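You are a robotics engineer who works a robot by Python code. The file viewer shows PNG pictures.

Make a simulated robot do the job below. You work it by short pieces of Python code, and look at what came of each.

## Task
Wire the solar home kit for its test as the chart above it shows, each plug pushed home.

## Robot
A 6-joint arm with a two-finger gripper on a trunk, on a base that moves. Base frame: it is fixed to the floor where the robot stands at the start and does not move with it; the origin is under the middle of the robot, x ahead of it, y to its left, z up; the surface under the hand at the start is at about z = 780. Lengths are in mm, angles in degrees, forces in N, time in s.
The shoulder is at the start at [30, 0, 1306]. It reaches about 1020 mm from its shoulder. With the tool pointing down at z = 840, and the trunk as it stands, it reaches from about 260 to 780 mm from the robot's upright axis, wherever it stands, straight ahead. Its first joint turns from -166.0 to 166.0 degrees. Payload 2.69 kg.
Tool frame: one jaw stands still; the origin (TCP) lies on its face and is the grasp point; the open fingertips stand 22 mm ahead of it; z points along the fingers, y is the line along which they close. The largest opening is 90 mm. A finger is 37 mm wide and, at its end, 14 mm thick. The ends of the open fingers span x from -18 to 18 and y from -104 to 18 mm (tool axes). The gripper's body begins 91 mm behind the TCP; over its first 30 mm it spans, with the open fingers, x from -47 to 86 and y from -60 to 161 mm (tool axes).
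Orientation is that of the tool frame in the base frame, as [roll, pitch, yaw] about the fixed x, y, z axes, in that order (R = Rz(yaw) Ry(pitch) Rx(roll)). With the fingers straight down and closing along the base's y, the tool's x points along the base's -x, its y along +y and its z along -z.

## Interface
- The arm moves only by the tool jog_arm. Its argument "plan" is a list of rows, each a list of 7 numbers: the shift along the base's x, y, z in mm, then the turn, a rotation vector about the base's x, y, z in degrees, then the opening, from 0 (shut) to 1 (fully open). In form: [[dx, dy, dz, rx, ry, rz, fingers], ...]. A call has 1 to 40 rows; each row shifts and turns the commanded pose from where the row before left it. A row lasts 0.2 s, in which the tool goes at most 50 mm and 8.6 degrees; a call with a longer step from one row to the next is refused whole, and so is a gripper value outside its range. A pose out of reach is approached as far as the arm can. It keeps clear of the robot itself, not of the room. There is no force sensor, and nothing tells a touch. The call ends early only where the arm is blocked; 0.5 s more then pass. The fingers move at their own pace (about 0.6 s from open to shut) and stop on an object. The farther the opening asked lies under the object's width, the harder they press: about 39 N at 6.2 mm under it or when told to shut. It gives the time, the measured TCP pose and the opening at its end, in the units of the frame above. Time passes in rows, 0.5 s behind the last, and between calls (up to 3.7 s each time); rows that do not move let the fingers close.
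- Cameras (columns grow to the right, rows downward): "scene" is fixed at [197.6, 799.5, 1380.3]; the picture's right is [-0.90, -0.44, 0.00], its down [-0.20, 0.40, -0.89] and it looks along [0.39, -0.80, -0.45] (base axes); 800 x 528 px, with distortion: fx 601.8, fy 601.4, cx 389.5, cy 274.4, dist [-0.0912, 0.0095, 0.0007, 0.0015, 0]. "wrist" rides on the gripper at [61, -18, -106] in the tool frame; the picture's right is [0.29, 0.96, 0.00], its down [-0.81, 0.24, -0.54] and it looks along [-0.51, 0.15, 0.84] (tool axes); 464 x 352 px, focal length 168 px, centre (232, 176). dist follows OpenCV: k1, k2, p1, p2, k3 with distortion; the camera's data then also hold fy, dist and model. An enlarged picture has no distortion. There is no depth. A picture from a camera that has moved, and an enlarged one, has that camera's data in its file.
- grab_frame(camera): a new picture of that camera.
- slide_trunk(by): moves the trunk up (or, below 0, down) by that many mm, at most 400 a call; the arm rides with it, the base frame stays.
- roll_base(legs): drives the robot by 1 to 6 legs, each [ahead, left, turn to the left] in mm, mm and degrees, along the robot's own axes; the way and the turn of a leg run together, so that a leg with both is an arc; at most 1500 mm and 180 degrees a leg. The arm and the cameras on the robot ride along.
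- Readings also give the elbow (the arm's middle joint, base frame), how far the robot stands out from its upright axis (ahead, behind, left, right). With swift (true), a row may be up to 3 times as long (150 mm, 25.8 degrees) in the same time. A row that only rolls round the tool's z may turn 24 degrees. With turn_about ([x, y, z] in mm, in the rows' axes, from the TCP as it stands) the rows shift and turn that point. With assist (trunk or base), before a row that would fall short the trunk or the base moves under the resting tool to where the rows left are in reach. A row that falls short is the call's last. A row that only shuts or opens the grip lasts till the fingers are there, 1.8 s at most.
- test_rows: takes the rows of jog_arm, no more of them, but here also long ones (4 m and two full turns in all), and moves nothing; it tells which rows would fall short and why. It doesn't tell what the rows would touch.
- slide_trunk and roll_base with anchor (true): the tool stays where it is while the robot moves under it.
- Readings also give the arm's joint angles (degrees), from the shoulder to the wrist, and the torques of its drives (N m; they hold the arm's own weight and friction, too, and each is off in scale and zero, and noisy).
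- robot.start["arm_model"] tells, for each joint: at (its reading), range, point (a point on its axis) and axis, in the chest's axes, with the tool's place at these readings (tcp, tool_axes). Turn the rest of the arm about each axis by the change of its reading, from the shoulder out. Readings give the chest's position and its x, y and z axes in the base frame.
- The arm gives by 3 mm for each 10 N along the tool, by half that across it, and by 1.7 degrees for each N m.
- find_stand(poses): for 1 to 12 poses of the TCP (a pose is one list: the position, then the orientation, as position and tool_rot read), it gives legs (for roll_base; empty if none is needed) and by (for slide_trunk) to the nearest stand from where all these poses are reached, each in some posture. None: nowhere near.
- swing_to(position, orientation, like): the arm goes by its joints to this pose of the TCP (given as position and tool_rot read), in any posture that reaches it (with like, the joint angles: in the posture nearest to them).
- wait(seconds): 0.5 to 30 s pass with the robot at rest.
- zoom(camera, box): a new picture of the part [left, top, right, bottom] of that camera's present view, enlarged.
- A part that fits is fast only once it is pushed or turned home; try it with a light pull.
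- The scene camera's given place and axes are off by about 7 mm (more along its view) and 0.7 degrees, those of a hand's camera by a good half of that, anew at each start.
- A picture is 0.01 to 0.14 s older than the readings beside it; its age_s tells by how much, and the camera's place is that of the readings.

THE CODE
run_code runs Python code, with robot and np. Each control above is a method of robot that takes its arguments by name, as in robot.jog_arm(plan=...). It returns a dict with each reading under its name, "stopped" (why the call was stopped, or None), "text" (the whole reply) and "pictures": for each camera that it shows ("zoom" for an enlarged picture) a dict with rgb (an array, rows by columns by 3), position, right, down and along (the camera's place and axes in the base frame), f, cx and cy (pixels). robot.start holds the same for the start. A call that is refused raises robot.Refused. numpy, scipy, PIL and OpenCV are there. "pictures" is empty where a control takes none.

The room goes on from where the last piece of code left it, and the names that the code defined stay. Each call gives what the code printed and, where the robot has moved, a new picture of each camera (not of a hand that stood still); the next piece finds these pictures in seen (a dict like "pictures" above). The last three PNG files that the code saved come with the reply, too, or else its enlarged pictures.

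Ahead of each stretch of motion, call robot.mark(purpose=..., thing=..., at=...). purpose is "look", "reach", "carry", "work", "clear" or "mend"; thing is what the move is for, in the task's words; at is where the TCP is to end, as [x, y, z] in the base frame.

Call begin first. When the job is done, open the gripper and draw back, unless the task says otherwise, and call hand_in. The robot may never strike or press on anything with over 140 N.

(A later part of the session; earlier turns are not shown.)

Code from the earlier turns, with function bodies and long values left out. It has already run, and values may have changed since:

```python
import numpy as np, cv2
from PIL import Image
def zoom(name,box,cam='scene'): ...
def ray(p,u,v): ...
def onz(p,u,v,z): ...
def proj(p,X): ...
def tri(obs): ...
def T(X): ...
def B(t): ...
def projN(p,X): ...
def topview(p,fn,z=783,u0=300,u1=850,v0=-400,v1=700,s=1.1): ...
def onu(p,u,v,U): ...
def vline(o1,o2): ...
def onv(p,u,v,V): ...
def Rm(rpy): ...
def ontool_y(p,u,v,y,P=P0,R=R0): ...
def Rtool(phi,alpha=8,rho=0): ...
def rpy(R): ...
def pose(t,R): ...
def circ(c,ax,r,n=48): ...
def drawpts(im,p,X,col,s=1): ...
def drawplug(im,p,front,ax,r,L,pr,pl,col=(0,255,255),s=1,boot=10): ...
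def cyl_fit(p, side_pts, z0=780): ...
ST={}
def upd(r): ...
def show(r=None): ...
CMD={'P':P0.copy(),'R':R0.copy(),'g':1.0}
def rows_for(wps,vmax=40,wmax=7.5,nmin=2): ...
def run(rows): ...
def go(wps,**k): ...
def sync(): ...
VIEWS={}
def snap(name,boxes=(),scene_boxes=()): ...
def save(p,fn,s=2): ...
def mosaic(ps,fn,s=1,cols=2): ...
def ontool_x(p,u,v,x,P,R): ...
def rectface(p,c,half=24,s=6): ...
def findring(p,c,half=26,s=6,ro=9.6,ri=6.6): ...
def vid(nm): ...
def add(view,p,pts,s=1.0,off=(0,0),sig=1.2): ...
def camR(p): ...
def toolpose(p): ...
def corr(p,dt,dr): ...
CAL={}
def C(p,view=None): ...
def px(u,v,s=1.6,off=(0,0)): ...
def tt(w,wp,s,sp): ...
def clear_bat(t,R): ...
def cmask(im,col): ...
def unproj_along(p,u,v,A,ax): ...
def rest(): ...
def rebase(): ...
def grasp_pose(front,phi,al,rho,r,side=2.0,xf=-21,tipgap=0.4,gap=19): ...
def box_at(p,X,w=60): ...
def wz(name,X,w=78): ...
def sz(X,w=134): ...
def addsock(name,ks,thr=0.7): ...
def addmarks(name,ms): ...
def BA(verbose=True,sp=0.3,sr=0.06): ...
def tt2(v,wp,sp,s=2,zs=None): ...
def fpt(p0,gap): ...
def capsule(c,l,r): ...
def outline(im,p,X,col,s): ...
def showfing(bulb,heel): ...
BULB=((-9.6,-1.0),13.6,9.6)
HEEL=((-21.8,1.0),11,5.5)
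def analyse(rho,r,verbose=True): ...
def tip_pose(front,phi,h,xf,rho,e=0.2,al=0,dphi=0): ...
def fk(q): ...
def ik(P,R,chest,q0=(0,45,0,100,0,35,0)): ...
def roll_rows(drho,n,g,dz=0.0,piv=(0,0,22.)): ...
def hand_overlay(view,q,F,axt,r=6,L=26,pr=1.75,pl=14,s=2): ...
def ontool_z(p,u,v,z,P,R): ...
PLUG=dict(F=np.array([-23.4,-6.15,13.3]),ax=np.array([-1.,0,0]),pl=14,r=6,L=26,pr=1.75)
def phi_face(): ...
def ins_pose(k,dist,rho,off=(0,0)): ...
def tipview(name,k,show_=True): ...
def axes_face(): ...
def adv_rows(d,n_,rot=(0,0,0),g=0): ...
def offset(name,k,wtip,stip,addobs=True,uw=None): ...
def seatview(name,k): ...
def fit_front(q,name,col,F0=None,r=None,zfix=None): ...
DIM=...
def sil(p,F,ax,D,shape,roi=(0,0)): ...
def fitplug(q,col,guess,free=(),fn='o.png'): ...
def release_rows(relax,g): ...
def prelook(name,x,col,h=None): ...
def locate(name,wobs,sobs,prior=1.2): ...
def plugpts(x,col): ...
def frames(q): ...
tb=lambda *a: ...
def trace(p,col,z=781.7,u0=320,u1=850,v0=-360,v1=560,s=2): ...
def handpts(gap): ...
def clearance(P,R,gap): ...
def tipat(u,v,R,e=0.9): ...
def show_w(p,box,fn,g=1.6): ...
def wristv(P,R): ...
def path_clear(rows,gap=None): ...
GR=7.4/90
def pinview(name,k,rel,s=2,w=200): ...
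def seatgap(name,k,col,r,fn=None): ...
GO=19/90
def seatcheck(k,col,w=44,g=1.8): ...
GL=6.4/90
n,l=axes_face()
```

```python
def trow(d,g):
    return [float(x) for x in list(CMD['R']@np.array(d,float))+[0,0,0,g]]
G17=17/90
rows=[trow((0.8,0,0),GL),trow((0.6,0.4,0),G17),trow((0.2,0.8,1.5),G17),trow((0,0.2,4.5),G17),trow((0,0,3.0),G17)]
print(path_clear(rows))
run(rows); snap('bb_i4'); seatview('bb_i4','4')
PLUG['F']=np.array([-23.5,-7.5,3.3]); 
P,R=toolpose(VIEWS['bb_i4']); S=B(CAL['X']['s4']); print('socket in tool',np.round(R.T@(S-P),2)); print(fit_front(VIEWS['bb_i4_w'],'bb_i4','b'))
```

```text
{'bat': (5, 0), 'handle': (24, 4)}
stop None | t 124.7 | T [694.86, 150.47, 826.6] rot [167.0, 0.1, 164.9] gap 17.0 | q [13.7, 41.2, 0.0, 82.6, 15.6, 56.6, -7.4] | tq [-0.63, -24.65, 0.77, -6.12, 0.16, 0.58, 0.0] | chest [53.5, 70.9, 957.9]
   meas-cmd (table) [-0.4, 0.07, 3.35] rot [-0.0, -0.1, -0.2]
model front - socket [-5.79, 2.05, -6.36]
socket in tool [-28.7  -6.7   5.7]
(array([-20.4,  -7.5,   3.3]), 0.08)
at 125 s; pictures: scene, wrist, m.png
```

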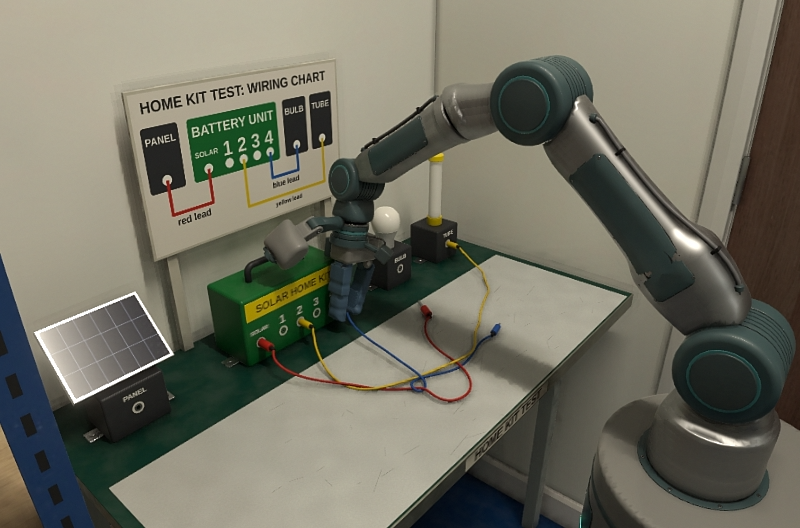

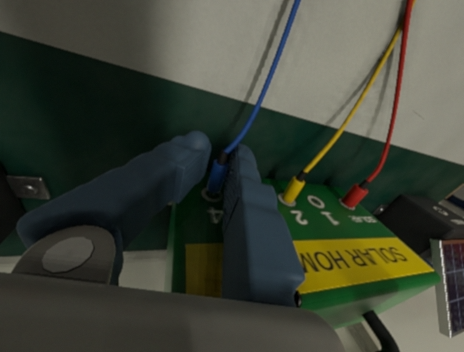

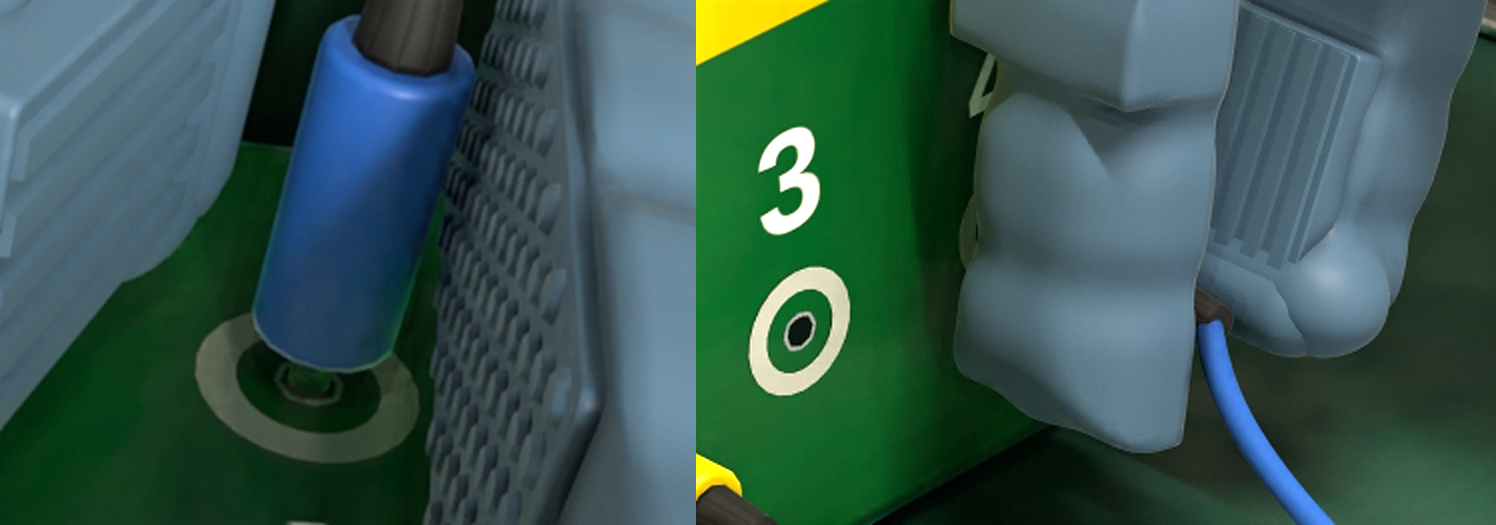

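```python
q=sz(B(np.array([715,140,905.])),110); Image.fromarray(np.clip(q['rgb']*1.5,0,255).astype(np.uint8)).save('z.png')
P,R=toolpose(VIEWS['bb_i4']); print(np.round(T(P),1))
print(fit_front(VIEWS['bb_i4_w'],'bb_i4','b',F0=(-22.5,-6.7,5.7)))
q2=sz(B(np.array([700,140,930.])),240); Image.fromarray(np.clip(q2['rgb']*1.5,0,255).astype(np.uint8)).save('z2.png')
```

```text
[695.3 149.7 826.7]
(array([-22.2,  -6.7,   5.7]), 0.09)
at 125 s; pictures: z.png, z2.png
```

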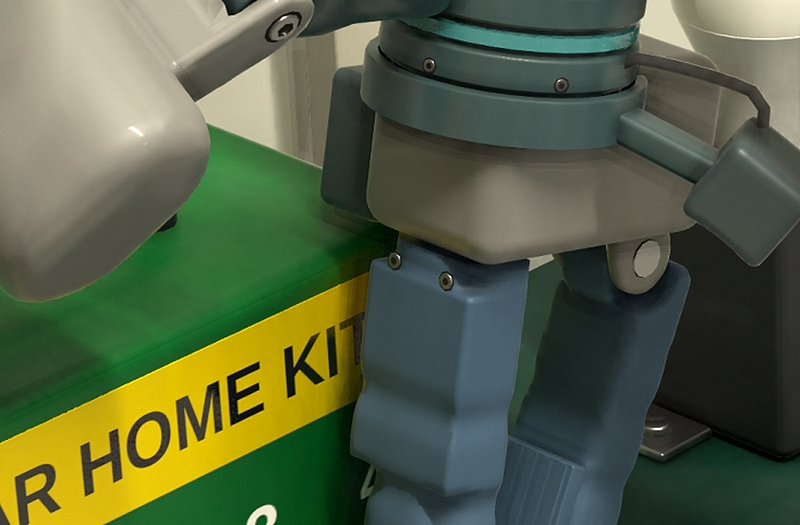

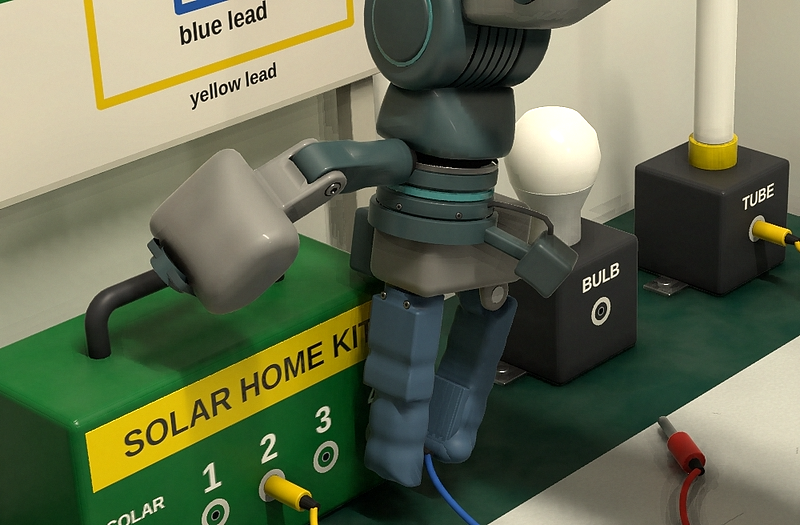

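```python
_handpts0=handpts
BLK=np.array([(x,y,z) for x in (-47,-35,-24) for y in (-34,-15,4) for z in (-91,-125)],float)
def handpts(gap): return np.vstack([_handpts0(gap),BLK])
print('now',clearance(P,R,17))
def hold_pose(k,front_gap,rho,F):
    R=Rtool(phi_face(),0,rho); return B(CAL['X']['s'+k])+R[:,0]*front_gap-R@np.array(F,float),R
for rho in (0,3,5,7,9,13):
    for zp in (3.5,5):
        Pp,Rp=hold_pose('4',0,rho,(-23.5,-6.1,zp)); print(rho,zp,clearance(Pp,Rp,10))
im=np.clip(q['rgb']*1.5,0,255).astype(np.uint8); p=C(q)
for b in BLK: drawpts(im,p,circ(P+R@b,p['along'],0.8),(255,0,0))
for X in ((724,115,908),(724,200,908),(800,115,908)): drawpts(im,p,circ(B(np.array(X,float)),p['along'],0.8),(0,255,255))
Image.fromarray(im).save('z.png')
```

```text
now {'bat': 4, 'handle': 26}
0 3.5 {'bat': 1, 'handle': 1}
0 5 {'bat': 1, 'handle': 2}
3 3.5 {'bat': 1, 'handle': 4}
3 5 {'bat': 1, 'handle': 5}
5 3.5 {'bat': 1, 'handle': 8}
5 5 {'bat': 1, 'handle': 9}
7 3.5 {'bat': 1, 'handle': 12}
7 5 {'bat': 1, 'handle': 13}
9 3.5 {'bat': 1, 'handle': 16}
9 5 {'bat': 1, 'handle': 17}
13 3.5 {'bat': 1, 'handle': 20}
13 5 {'bat': 1, 'handle': 21}
at 125 s; pictures: z.png
```

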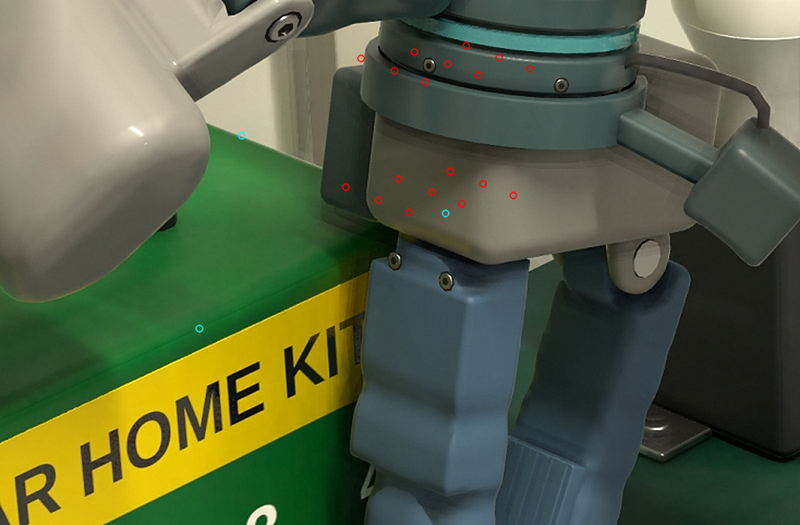

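```python
rows=roll_rows(-6,2,15/90,dz=0.8,piv=(0,-6.7,3.4))
for w in rows:
    d=CMD['R']@np.array([1.5,-0.3,0])/2
    for i in range(3): w[i]+=float(d[i])
run(rows+[[0,0,0,0,0,0,0]]); snap('bb_i5'); PLUG['F']=np.array([-23.5,-6.1,4.1]); seatview('bb_i5','4')
P,R=toolpose(VIEWS['bb_i5']); print('socket in tool',np.round(R.T@(S-P),2)); print(fit_front(VIEWS['bb_i5_w'],'bb_i5','b')); print(clearance(P,R,10))
q=sz(B(np.array([715,140,905.])),110); Image.fromarray(np.clip(q['rgb']*1.5,0,255).astype(np.uint8)).save('z.png')
```

```text
stop None | t 125.6 | T [693.69, 151.0, 823.2] rot [173.0, 0.0, 165.2] gap 10.0 | q [11.4, 41.0, 0.0, 82.6, 8.4, 56.2, -1.4] | tq [-1.01, -28.76, 0.4, -9.97, 0.71, 0.35, -0.2] | chest [53.6, 71.4, 957.3]
   meas-cmd (table) [-0.07, 0.41, -0.15] rot [0.0, -0.0, 0.1]
model front - socket [-7.24, 1.44, -0.69]
socket in tool [-30.7  -7.5   3.2]
(array([-25.2,  -6.1,   4.1]), 0.11)
{'bat': 4, 'handle': 16}
at 126 s; pictures: scene, wrist, m.png, z.png
```

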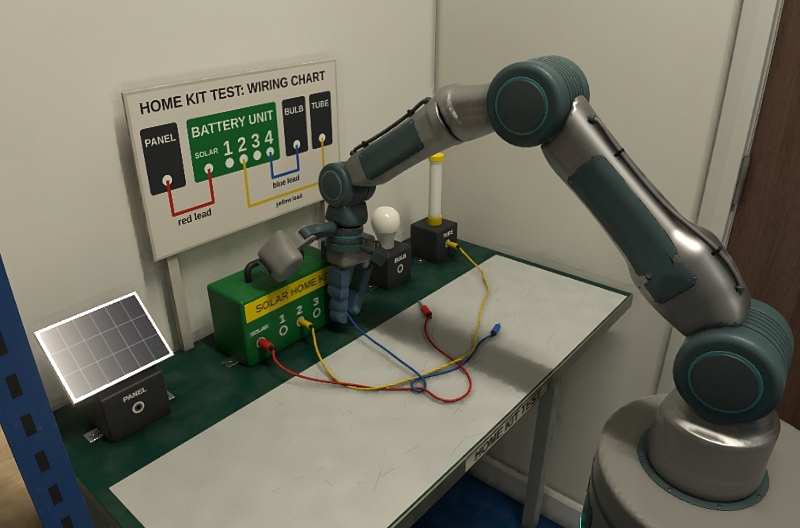

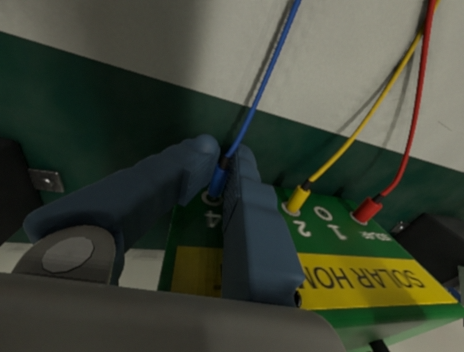

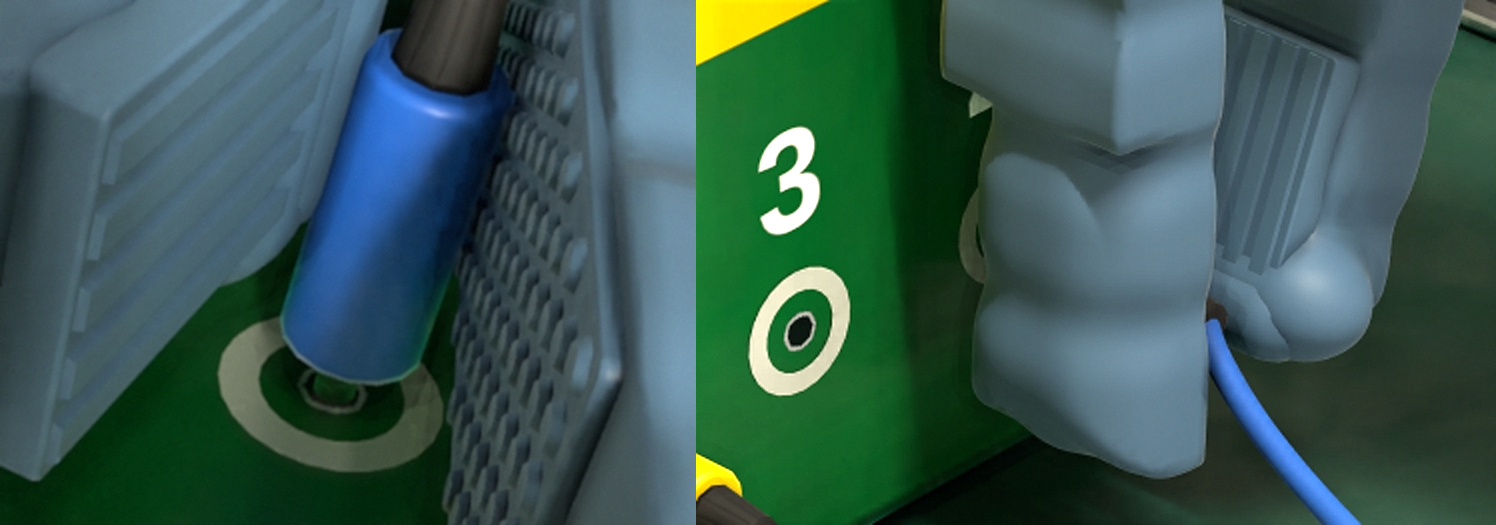

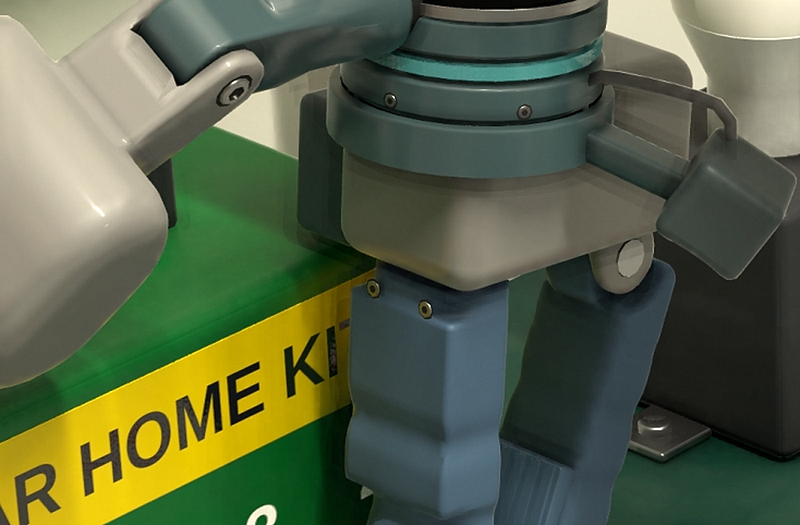

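```python
PLUG['F']=np.array([-24.8,-6.1,3.6])
run(adv_rows((10.8,-0.5,0.5),4,g=0)); snap('bb_i6'); seatview('bb_i6','4'); seatgap('bb_i6','4','b',5.9); print(fit_front(VIEWS['bb_i6_w'],'bb_i6','b'))
```

```text
stop None | t 126.8 | T [698.31, 151.88, 824.0] rot [173.1, -0.4, 165.0] gap 10.0 | q [11.4, 42.4, 0.0, 80.2, 8.2, 57.5, -1.0] | tq [-1.52, -27.93, 1.27, -15.33, 0.94, -3.66, -0.22] | chest [52.0, 70.8, 956.3]
   meas-cmd (table) [-6.24, 1.87, 0.15] rot [-0.1, 0.4, -0.1]
model front - socket [-0.48, 0.08, -0.19]
bb_i6 ring outer 8.8 rim 4.95 band 3.9 gap 0.16
(array([-24.7,  -6.1,   3.6]), 0.09)
at 127 s; pictures: scene, wrist, m.png
```

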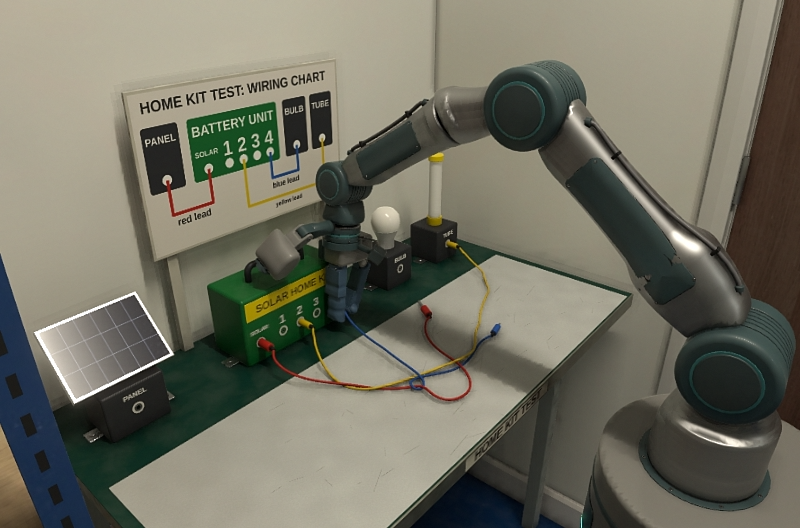

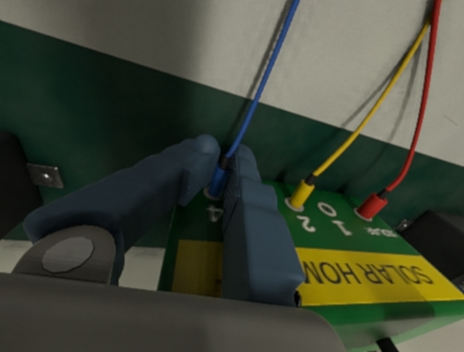

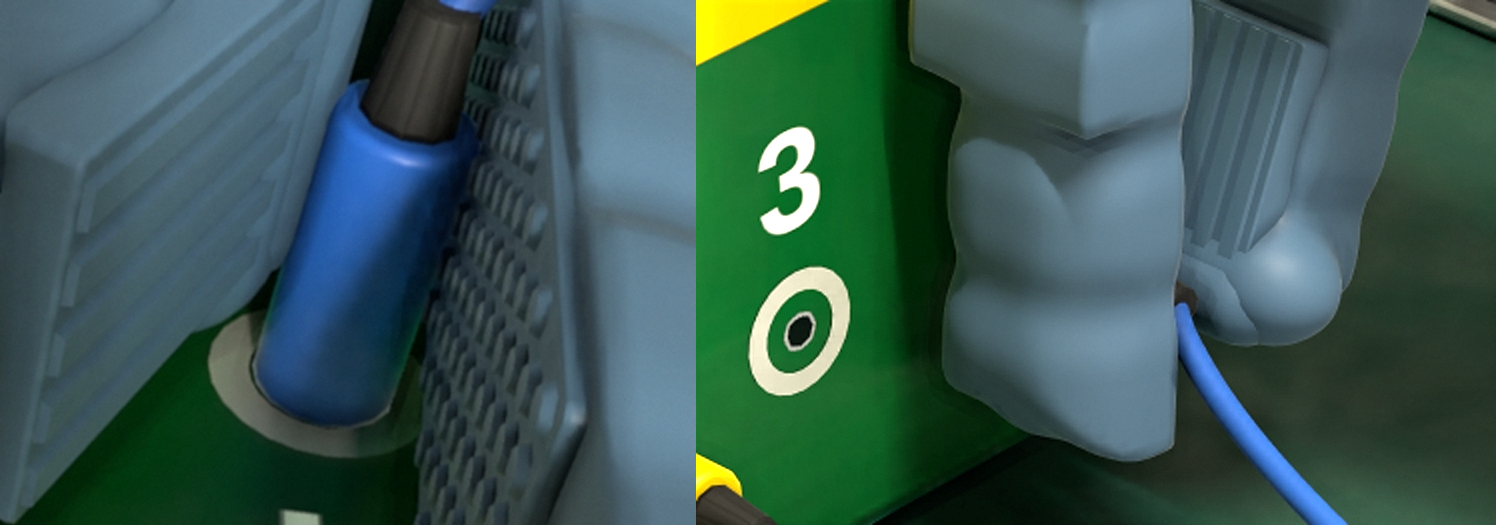

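```python
run(adv_rows((-6.8,0,0),3,g=0)); snap('bb_i7'); seatview('bb_i7','4'); seatgap('bb_i7','4','b',5.9)
```

```text
stop None | t 127.6 | T [698.24, 151.76, 823.8] rot [173.0, 0.0, 165.1] gap 10.0 | q [11.4, 41.8, 0.0, 81.2, 8.3, 56.7, -1.2] | tq [-1.27, -28.1, 0.76, -8.02, 0.83, 0.76, -0.17] | chest [54.3, 70.2, 956.9]
   meas-cmd (table) [0.49, 1.7, -0.05] rot [0.0, -0.0, -0.0]
model front - socket [0.43, 0.21, -0.99]
bb_i7 ring outer 9.2 rim 5.2 band 3.9 gap 0.16
at 128 s; pictures: scene, wrist, m.png
```

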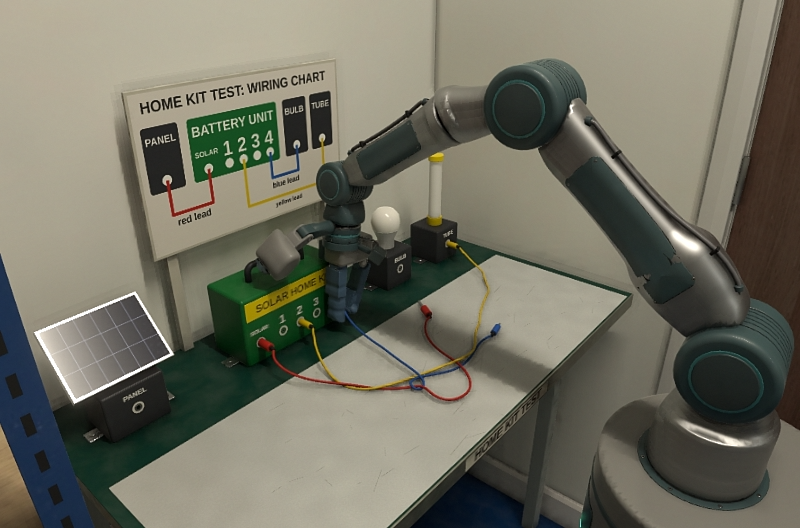

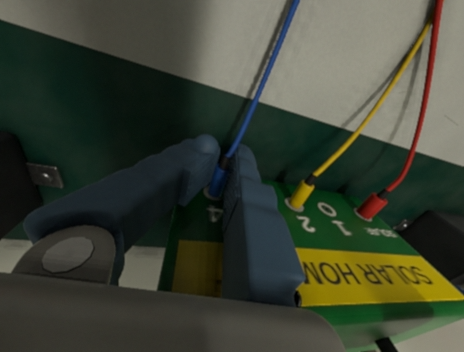

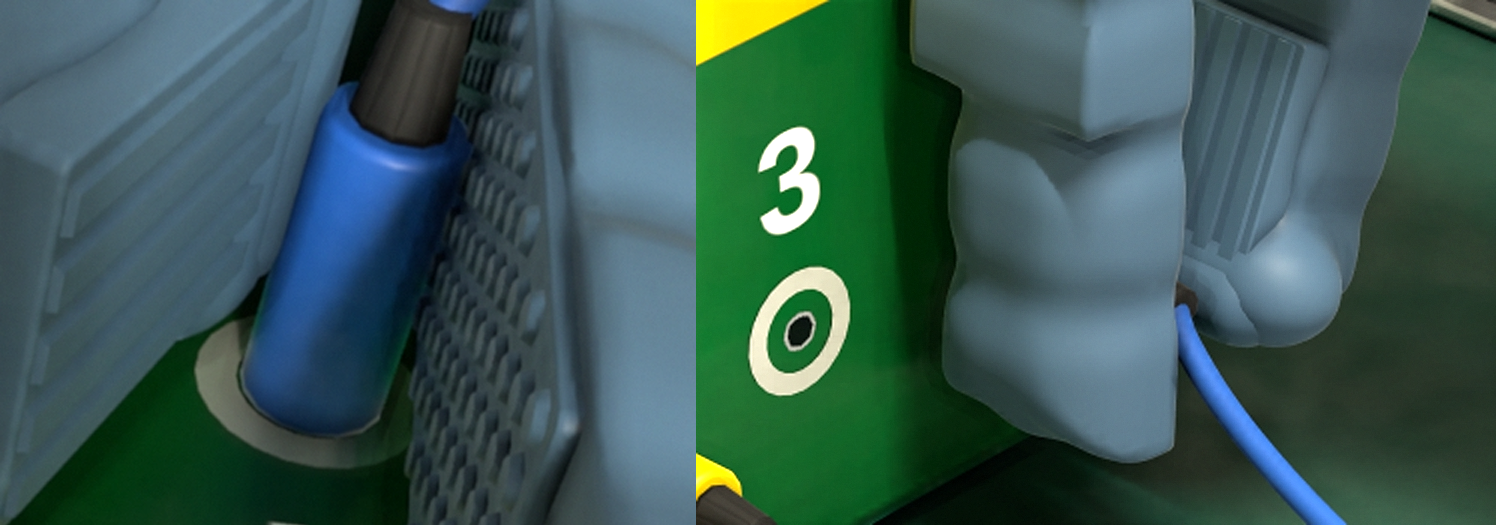

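```python
S1=seen['scene']; topview(C(S1),'top.png',z=782,u0=320,u1=850,v0=-360,v1=560,s=1.4)
print(DIM)
q=sz(B(np.array([612,2,786.])),50); xRB,im=fitplug(q,'r',(616.9,-0.6,-32)); 
q2=sz(B(np.array([467,-28,786.])),50); xBA,im2=fitplug(q2,'b',(469.6,-36.5,-76.9))
Image.fromarray(np.hstack([im,im2])).save('o.png')
Pg,Rg=tip_pose(xRB[:2],xRB[2],14,-25,13,e=0.2); print(np.round(T(Pg),1),clearance(Pg,Rg,19),ik(Pg,Rg,np.array(ST['r']['chest']) if 'chest' in ST['r'] and np.ndim(ST['r']['chest'])==1 else np.array([53.5,70.7,957.])))
```

```text
{'y': {'r': 6, 'L': 26, 'pr': 1.7, 'pl': 14, 'boot': 10, 'br': 3.9}, 'b': {'r': 6, 'L': 26, 'pr': 1.7, 'pl': 14, 'boot': 10, 'br': 3.9}, 'r': {'r': 7.0, 'L': 26, 'pr': 3.15, 'pl': 28.5, 'boot': 10, 'br': 4.2}}
plug [616.57, -0.61, -31.49]
plug [469.69, -36.49, -76.52]
[600.   20.2 801.2] {'bat': 45} (array([ 27.,  31., 107.,  20.,  40.,   4.]), 0.0)
at 128 s; pictures: top.png, o.png
```

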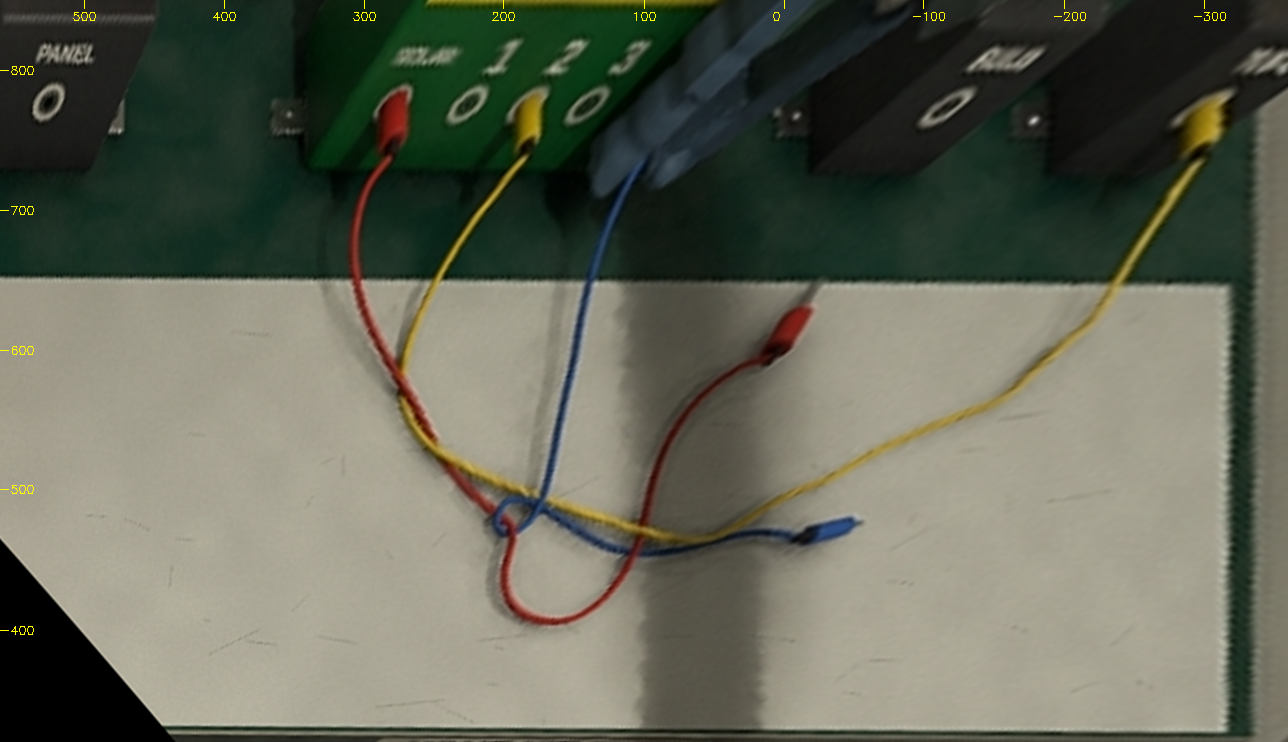

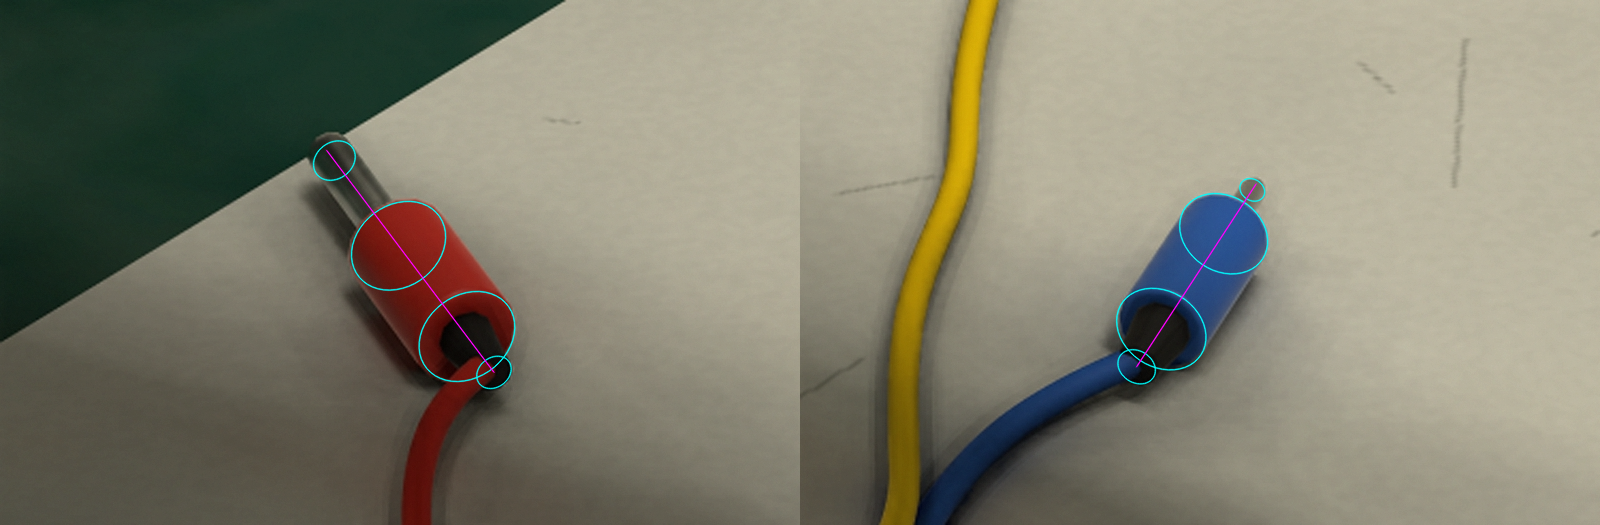

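```python
robot.mark(purpose='clear',thing='blue plug in socket 4',at=[float(x) for x in CMD['P']+CMD['R']@np.array([10,3,-36.])])
rows=[trow((-0.8,0,0),0),trow((0,0.6,0),GO),trow((0.5,1.5,-4),GO),trow((3,1.0,-15),GO),trow((10,0,-17),GO)]
run(rows)
Pg,Rg=tip_pose(xRB[:2],xRB[2],14,-25,13,e=0.2); Ppre=Pg+np.array([0,0,14.])
robot.mark(purpose='reach',thing='red plug',at=[float(x) for x in Pg])
wps=[(B(np.array([650,105,862.])),Rtool(-12,0,10),GO),(Pg+B(np.array([3,6,34.])),Rg,GO),(Ppre,Rg,GO)]
rows=rows_for(wps,vmax=32); print(len(rows),path_clear(rows)); run(rows); snap('rb_p'); prelook('rb_p',xRB,'r')
```

```text
stop None | t 129.3 | T [683.49, 150.11, 859.8] rot [173.0, 0.1, 165.1] gap 19.1 | q [11.4, 37.7, 0.0, 82.8, 8.2, 59.1, -0.9] | tq [0.74, -27.1, 0.66, -9.74, 0.05, 0.07, -0.11] | chest [53.8, 70.7, 957.3]
   meas-cmd (table) [-1.56, 1.28, -0.16] rot [-0.0, -0.1, -0.0]
8 {'bat': (24, 0)}
stop None | t 131.3 | T [596.85, 20.6, 814.2] rot [166.7, -0.1, 134.4] gap 19.1 | q [27.2, 29.3, 0.0, 107.1, 19.5, 40.9, 3.9] | tq [0.47, -24.23, 0.57, -8.12, 0.09, -0.05, -0.11] | chest [51.8, 69.8, 956.3]
   meas-cmd (table) [-3.12, 0.43, -1.03] rot [0.31, -0.07, 0.39]
at 131 s; pictures: scene, wrist, m.png
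```

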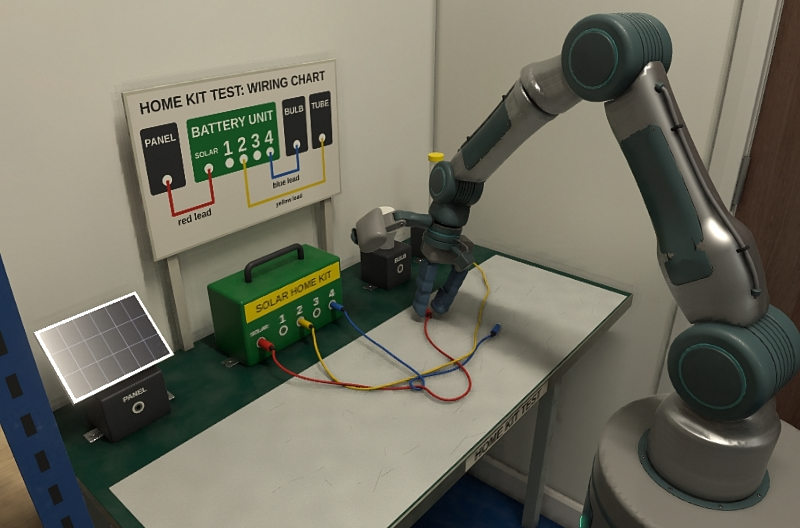

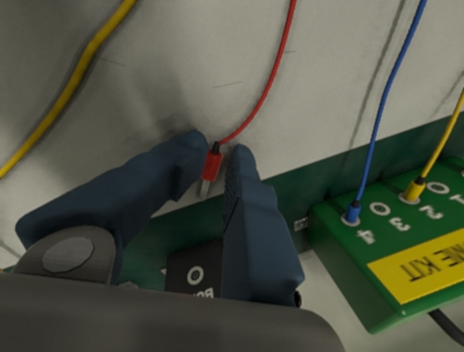

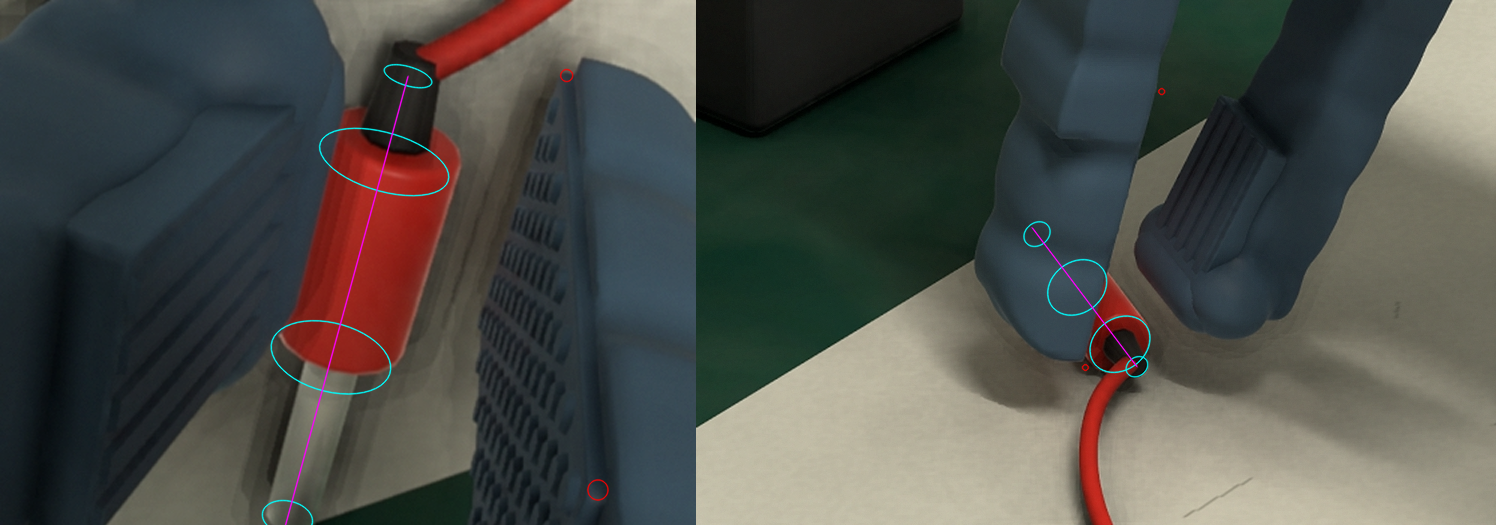

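```python
a=np.radians(xRB[2]); ax=B(np.array([np.cos(a),np.sin(a),0])); F=B(np.array([xRB[0],xRB[1],CAL['zmat']+7]))
Pt,Rt=locate('rb_p',[(F,(343,337)),(F-26*ax,(396,141))],[(CAL['F']['fNB'],(1083,359))])
print('true',np.round(T(Pt),2),'cmd',np.round(T(CMD['P']),2),'true-cmd',np.round(T(Pt-CMD['P']),2),'plug in tool',np.round(Rt.T@(F-Pt),2), 'axis',np.round(Rt.T@ax,3).tolist())
P,R=toolpose(VIEWS['rb_p']); print('cam pose - cmd',np.round(T(P-CMD['P']),2))
print(fit_front(VIEWS['rb_p_w'],'rb_p','r',F0=Rt.T@(F-Pt),r=6.8))
```

```text
shift [1.63, -1.86, 0.44] res [-0.7  0.4 -0.  -0.4  0.8  0.2]
true [600.   19.  813.2] cmd [600.   20.2 815.2] true-cmd [-0.  -1.1 -2. ] plug in tool [-24.4 -14.1  24. ] axis [-1.0, -0.005, -0.001]
cam pose - cmd [-1.6  0.7 -2.4]
(array([-24.3, -14.1,  24. ]), 0.06)
at 131 s; pictures: none, as the robot has not moved
```

```python
d=Pg-Pt
go([(CMD['P']+d,CMD['R'],GO)],vmax=7,nmin=3); snap('rb_g'); prelook('rb_g',xRB,'r')
```

```text
stop None | t 132.2 | T [598.68, 22.72, 803.2] rot [166.8, 0.0, 134.4] gap 19.1 | q [27.0, 30.3, 0.0, 107.5, 20.0, 39.5, 3.4] | tq [0.41, -22.99, 0.53, -8.31, 0.25, -0.16, -0.02] | chest [51.8, 69.8, 956.3]
   meas-cmd (table) [-1.31, 1.42, -0.02] rot [0.17, -0.1, 0.39]
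at 132 s; pictures: scene, wrist, m.png
```

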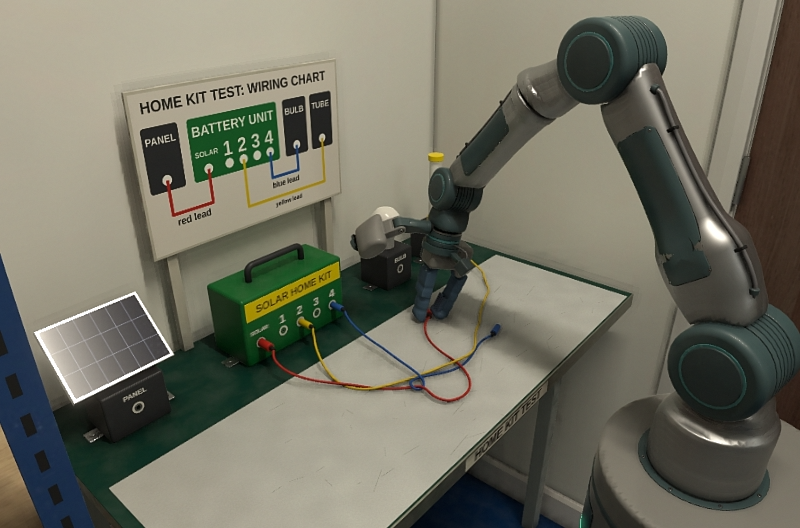

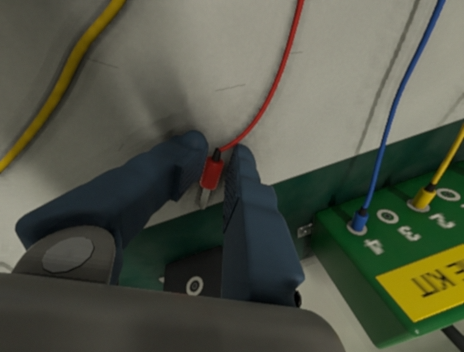

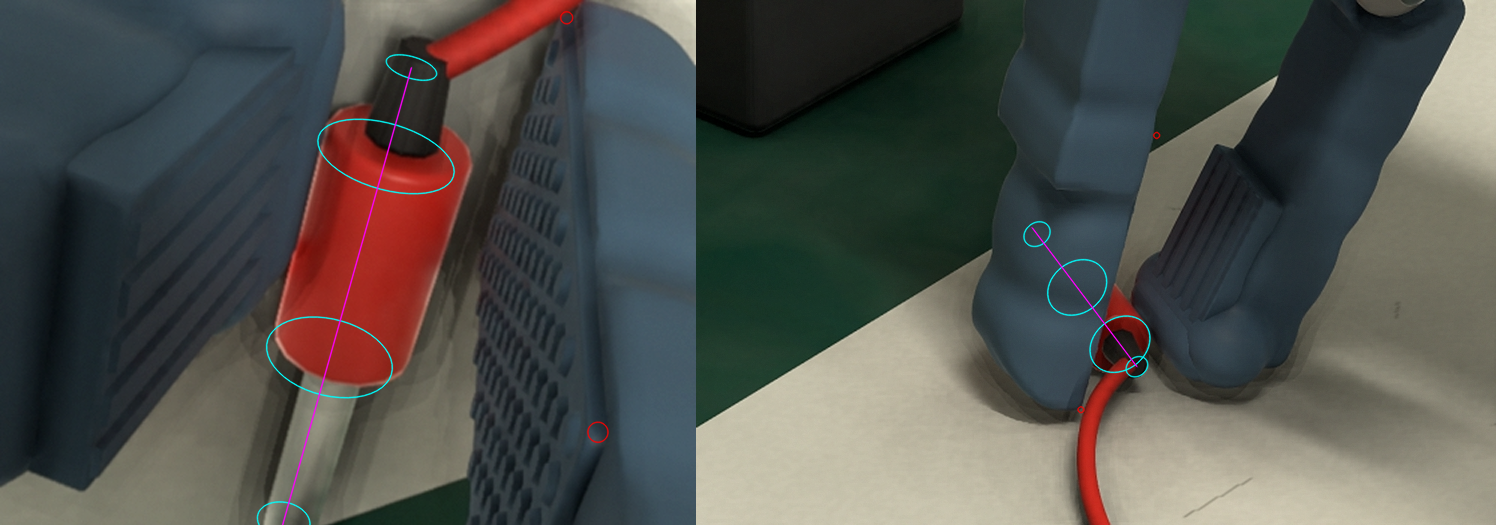

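```python
Pt,Rt=locate('rb_g',[(F,(343,346)),(F-26*ax,(400,144))],[(CAL['F']['fNB'],(1078,406))])
print('true',np.round(T(Pt),2),'true-cmd',np.round(T(Pt-CMD['P']),2),'true-goal',np.round(T(Pt-Pg),2),'plug in tool',np.round(Rt.T@(F-Pt),2))
print(fit_front(VIEWS['rb_g_w'],'rb_g','r',F0=Rt.T@(F-Pt),r=6.8))
for rho in (13,16,19,22):
  for gap in (19,13.3,12.4):
    Pq,Rq=tip_pose(xRB[:2],xRB[2],14,-25,rho,e=0.0)
    print(rho,gap,[round(float((Pq+capsule(fpt(c,gap),l_,r_)@Rq.T)[:,2].min()-CAL['zmat']),1) for c,l_,r_ in (BULB,HEEL)])
```

```text
shift [1.3, -1.67, -0.69] res [-0.8  0.1 -0.3 -0.6  1.6  0.6]
true [599.6  20.5 802.1] true-cmd [-0.3 -0.8 -1.1] true-goal [-0.3  0.4  0.9] plug in tool [-25.4 -12.7  13. ]
(array([-25. , -12.7,  13. ]), 0.07)
13 19 [-0.1, 2.2]
13 13.3 [2.7, 4.1]
13 12.4 [3.1, 4.4]
16 19 [-1.9, -0.2]
16 13.3 [1.2, 2.0]
16 12.4 [1.7, 2.4]
19 19 [-3.7, -2.6]
19 13.3 [-0.3, -0.1]
19 12.4 [0.3, 0.3]
22 19 [-5.5, -5.1]
22 13.3 [-1.8, -2.3]
22 12.4 [-1.2, -1.8]
at 132 s; pictures: none, as the robot has not moved
```

```python
G13=13.3/90
rows=[[0,0,-0.5,0,0,0,G13]]+roll_rows(8,2,G13,dz=-1.5)+[[0,0,0,0,0,0,GR]]
run(rows); snap('rb_h')
PLUG.update(F=np.array([-25,-7.2,11.]),r=7.05,pr=3.15,pl=30.5,L=26)
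P,R=toolpose(VIEWS['rb_h']); q=wz('rb_h',P+R@np.array([-18,-7,11]),90); VIEWS['rb_h_w']=q
Ff=fit_front(q,'rb_h','r'); print(Ff)
im=hand_overlay('rb_h',q,Ff[0],PLUG['ax'],r=7.05,pr=3.15,pl=30.5,s=1.5)
qs=sz(P+R@np.array([0,-7,11]),70)
Image.fromarray(np.hstack([im[:525],np.clip(qs['rgb']*1.4,0,255).astype(np.uint8)[:525]])).save('m.png')
```

```text
stop None | t 133.9 | T [598.0, 19.34, 801.7] rot [158.7, 0.2, 134.2] gap 11.9 | q [30.6, 30.4, 0.0, 109.8, 33.9, 38.8, -11.6] | tq [1.67, -21.25, 0.48, -6.15, -0.24, -0.04, 0.0] | chest [51.6, 69.9, 956.3]
   meas-cmd (table) [-0.45, 0.55, 1.37] rot [0.15, -0.33, 0.19]
(array([-24.8,  -7.2,  11. ]), 0.05)
at 134 s; pictures: scene, wrist, m.png
```

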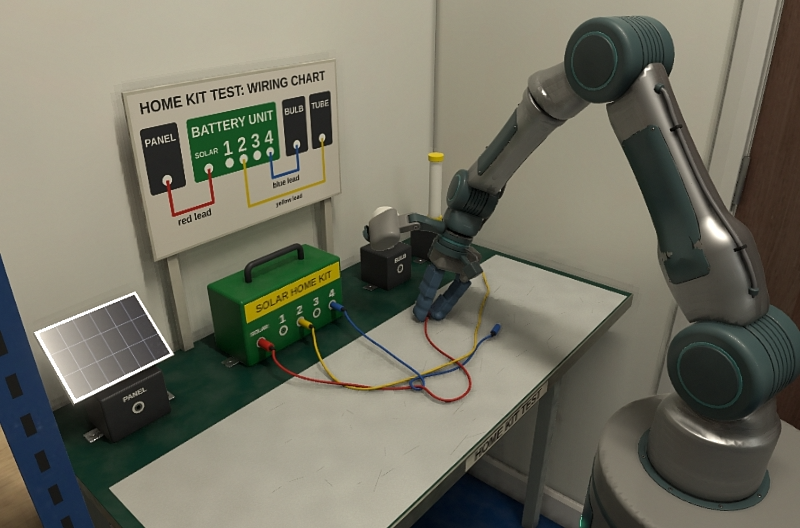

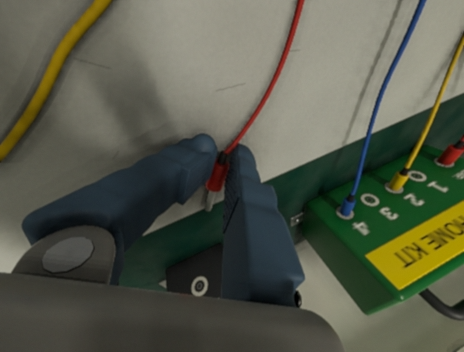

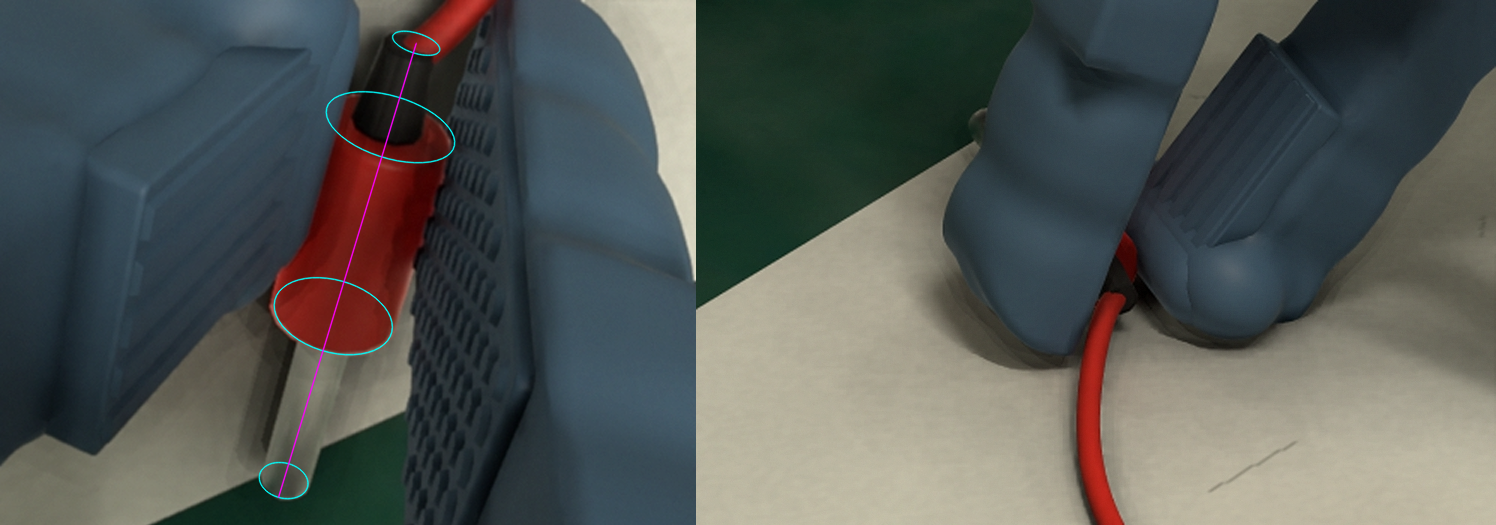

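```python
PLUG['F']=np.array([-24.8,-7.3,11.5])
Pi,Ri=ins_pose('P',8,21); print(np.round(T(Pi),1),clearance(Pi,Ri,12))
robot.mark(purpose='carry',thing='red plug to PANEL',at=[float(x) for x in Pi])
P0=CMD['P'].copy(); R0=CMD['R'].copy()
wps=[(P0+np.array([0,0,14.]),R0,GR),(B(np.array([592,40,842.])),Rtool(-26,0,21),GR),(B(np.array([585,130,858.])),Rtool(-10,0,21),GR)]
rows=rows_for(wps,vmax=18,wmax=4); print(len(rows),path_clear(rows))
run(rows); snap('rb_c1')
P,R=toolpose(VIEWS['rb_c1']); q=wz('rb_c1',P+R@np.array([-18,-7,11]),90); Ff=fit_front(q,'rb_c1','r'); print(Ff)
im=hand_overlay('rb_c1',q,Ff[0],PLUG['ax'],r=7.05,pr=3.15,pl=30.5,s=1.5); qs=sz(B(np.array([490,150,790.])),150)
Image.fromarray(np.hstack([im[:525],np.clip(qs['rgb']*1.2,0,255).astype(np.uint8)[:525]])).save('m.png')
```

```text
[663.6 547.6 833.2] {'panelbox': 40, 'rack': 31}
10 {}
stop None | t 136.3 | T [582.25, 131.37, 858.4] rot [159.0, 0.0, 155.6] gap 11.9 | q [19.1, 24.8, 0.0, 108.2, 28.4, 48.4, -14.2] | tq [1.1, -22.06, 0.62, -8.25, 0.43, 0.19, -0.1] | chest [51.7, 70.3, 956.3]
   meas-cmd (table) [-2.75, 1.37, 0.4] rot [0.0, 0.0, 0.1]
(array([-25.3,  -7.3,  11.5]), 0.08)
at 136 s; pictures: scene, wrist, m.png
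```

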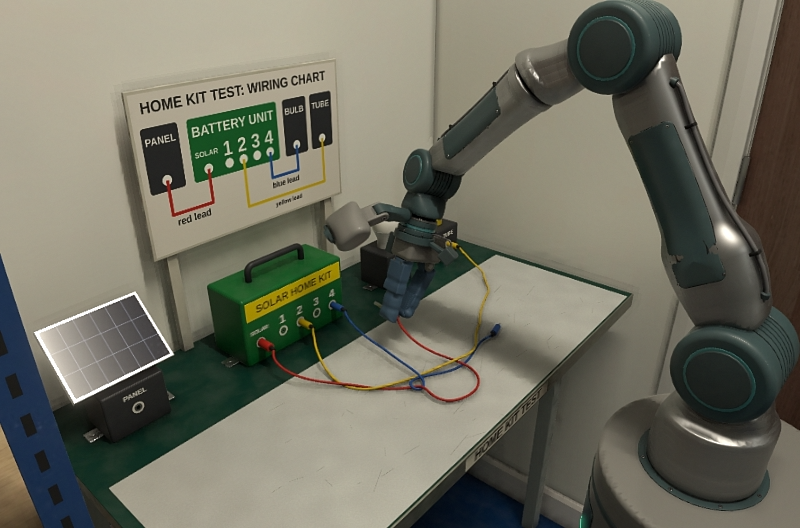

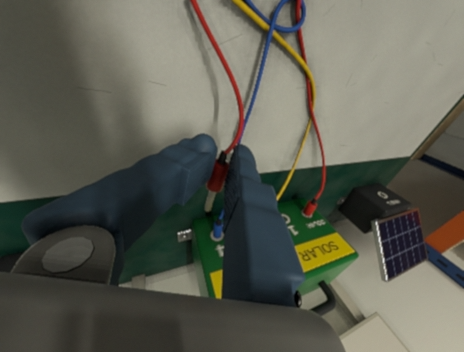

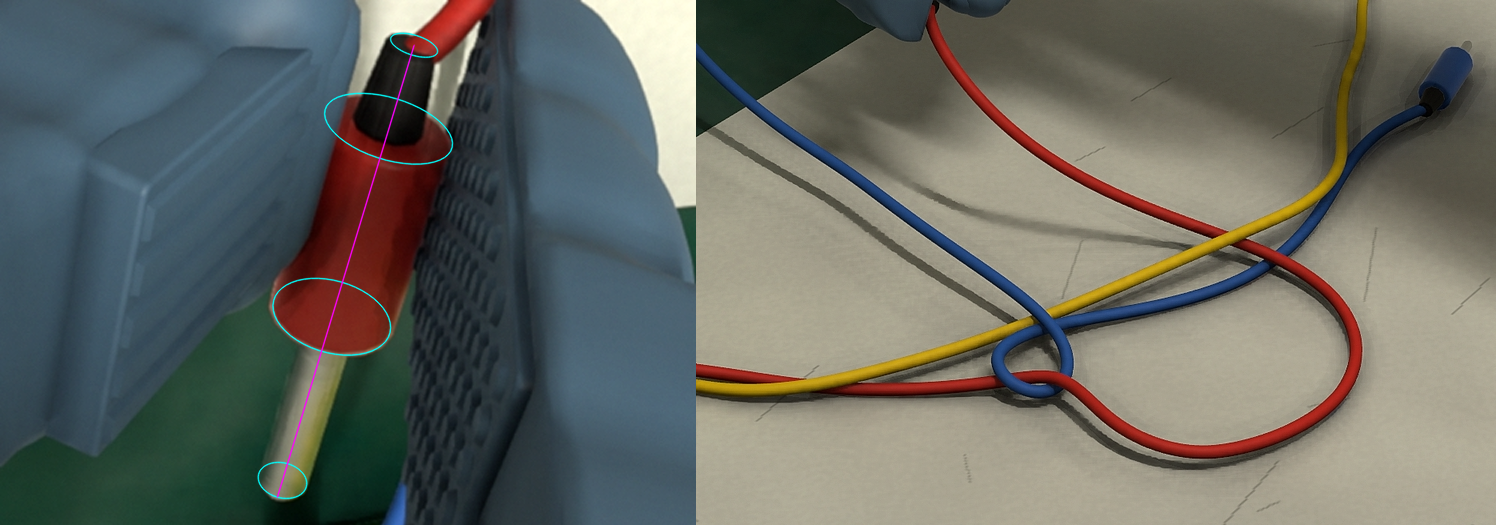

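```python
wps=[(B(np.array([592,290,858.])),Rtool(-1,0,21),GR),(B(np.array([612,440,850.])),Rtool(2,0,21),GR)]
rows=rows_for(wps,vmax=28,wmax=4); print(len(rows),path_clear(rows)); print(robot.test_rows(plan=rows)['text'][:200])
run(rows); snap('rb_c2')
P,R=toolpose(VIEWS['rb_c2']); q=wz('rb_c2',P+R@np.array([-18,-7,11]),90); Ff=fit_front(q,'rb_c2','r'); print(Ff)
im=hand_overlay('rb_c2',q,Ff[0],PLUG['ax'],r=7.05,pr=3.15,pl=30.5,s=1.5); qs=sz(B(np.array([490,170,790.])),170)
Image.fromarray(np.hstack([im[:525],np.clip(qs['rgb']*1.2,0,255).astype(np.uint8)[:525]])).save('m.png')
```

```text
14 {}
every row is in reach
stop None | t 140.2 | T [611.63, 442.74, 849.8] rot [159.0, 0.2, 167.8] gap 11.9 | q [-11.4, 37.9, 0.0, 86.5, 25.6, 49.5, 7.8] | tq [1.26, -27.68, 1.14, -9.85, 0.36, 0.05, 0.02] | chest [54.3, 71.3, 957.2]
   meas-cmd (table) [-0.37, 2.74, -0.2] rot [0.01, -0.2, 0.3]
(array([-25.2,  -7.3,  11.5]), 0.1)
at 140 s; pictures: scene, wrist, m.png
```

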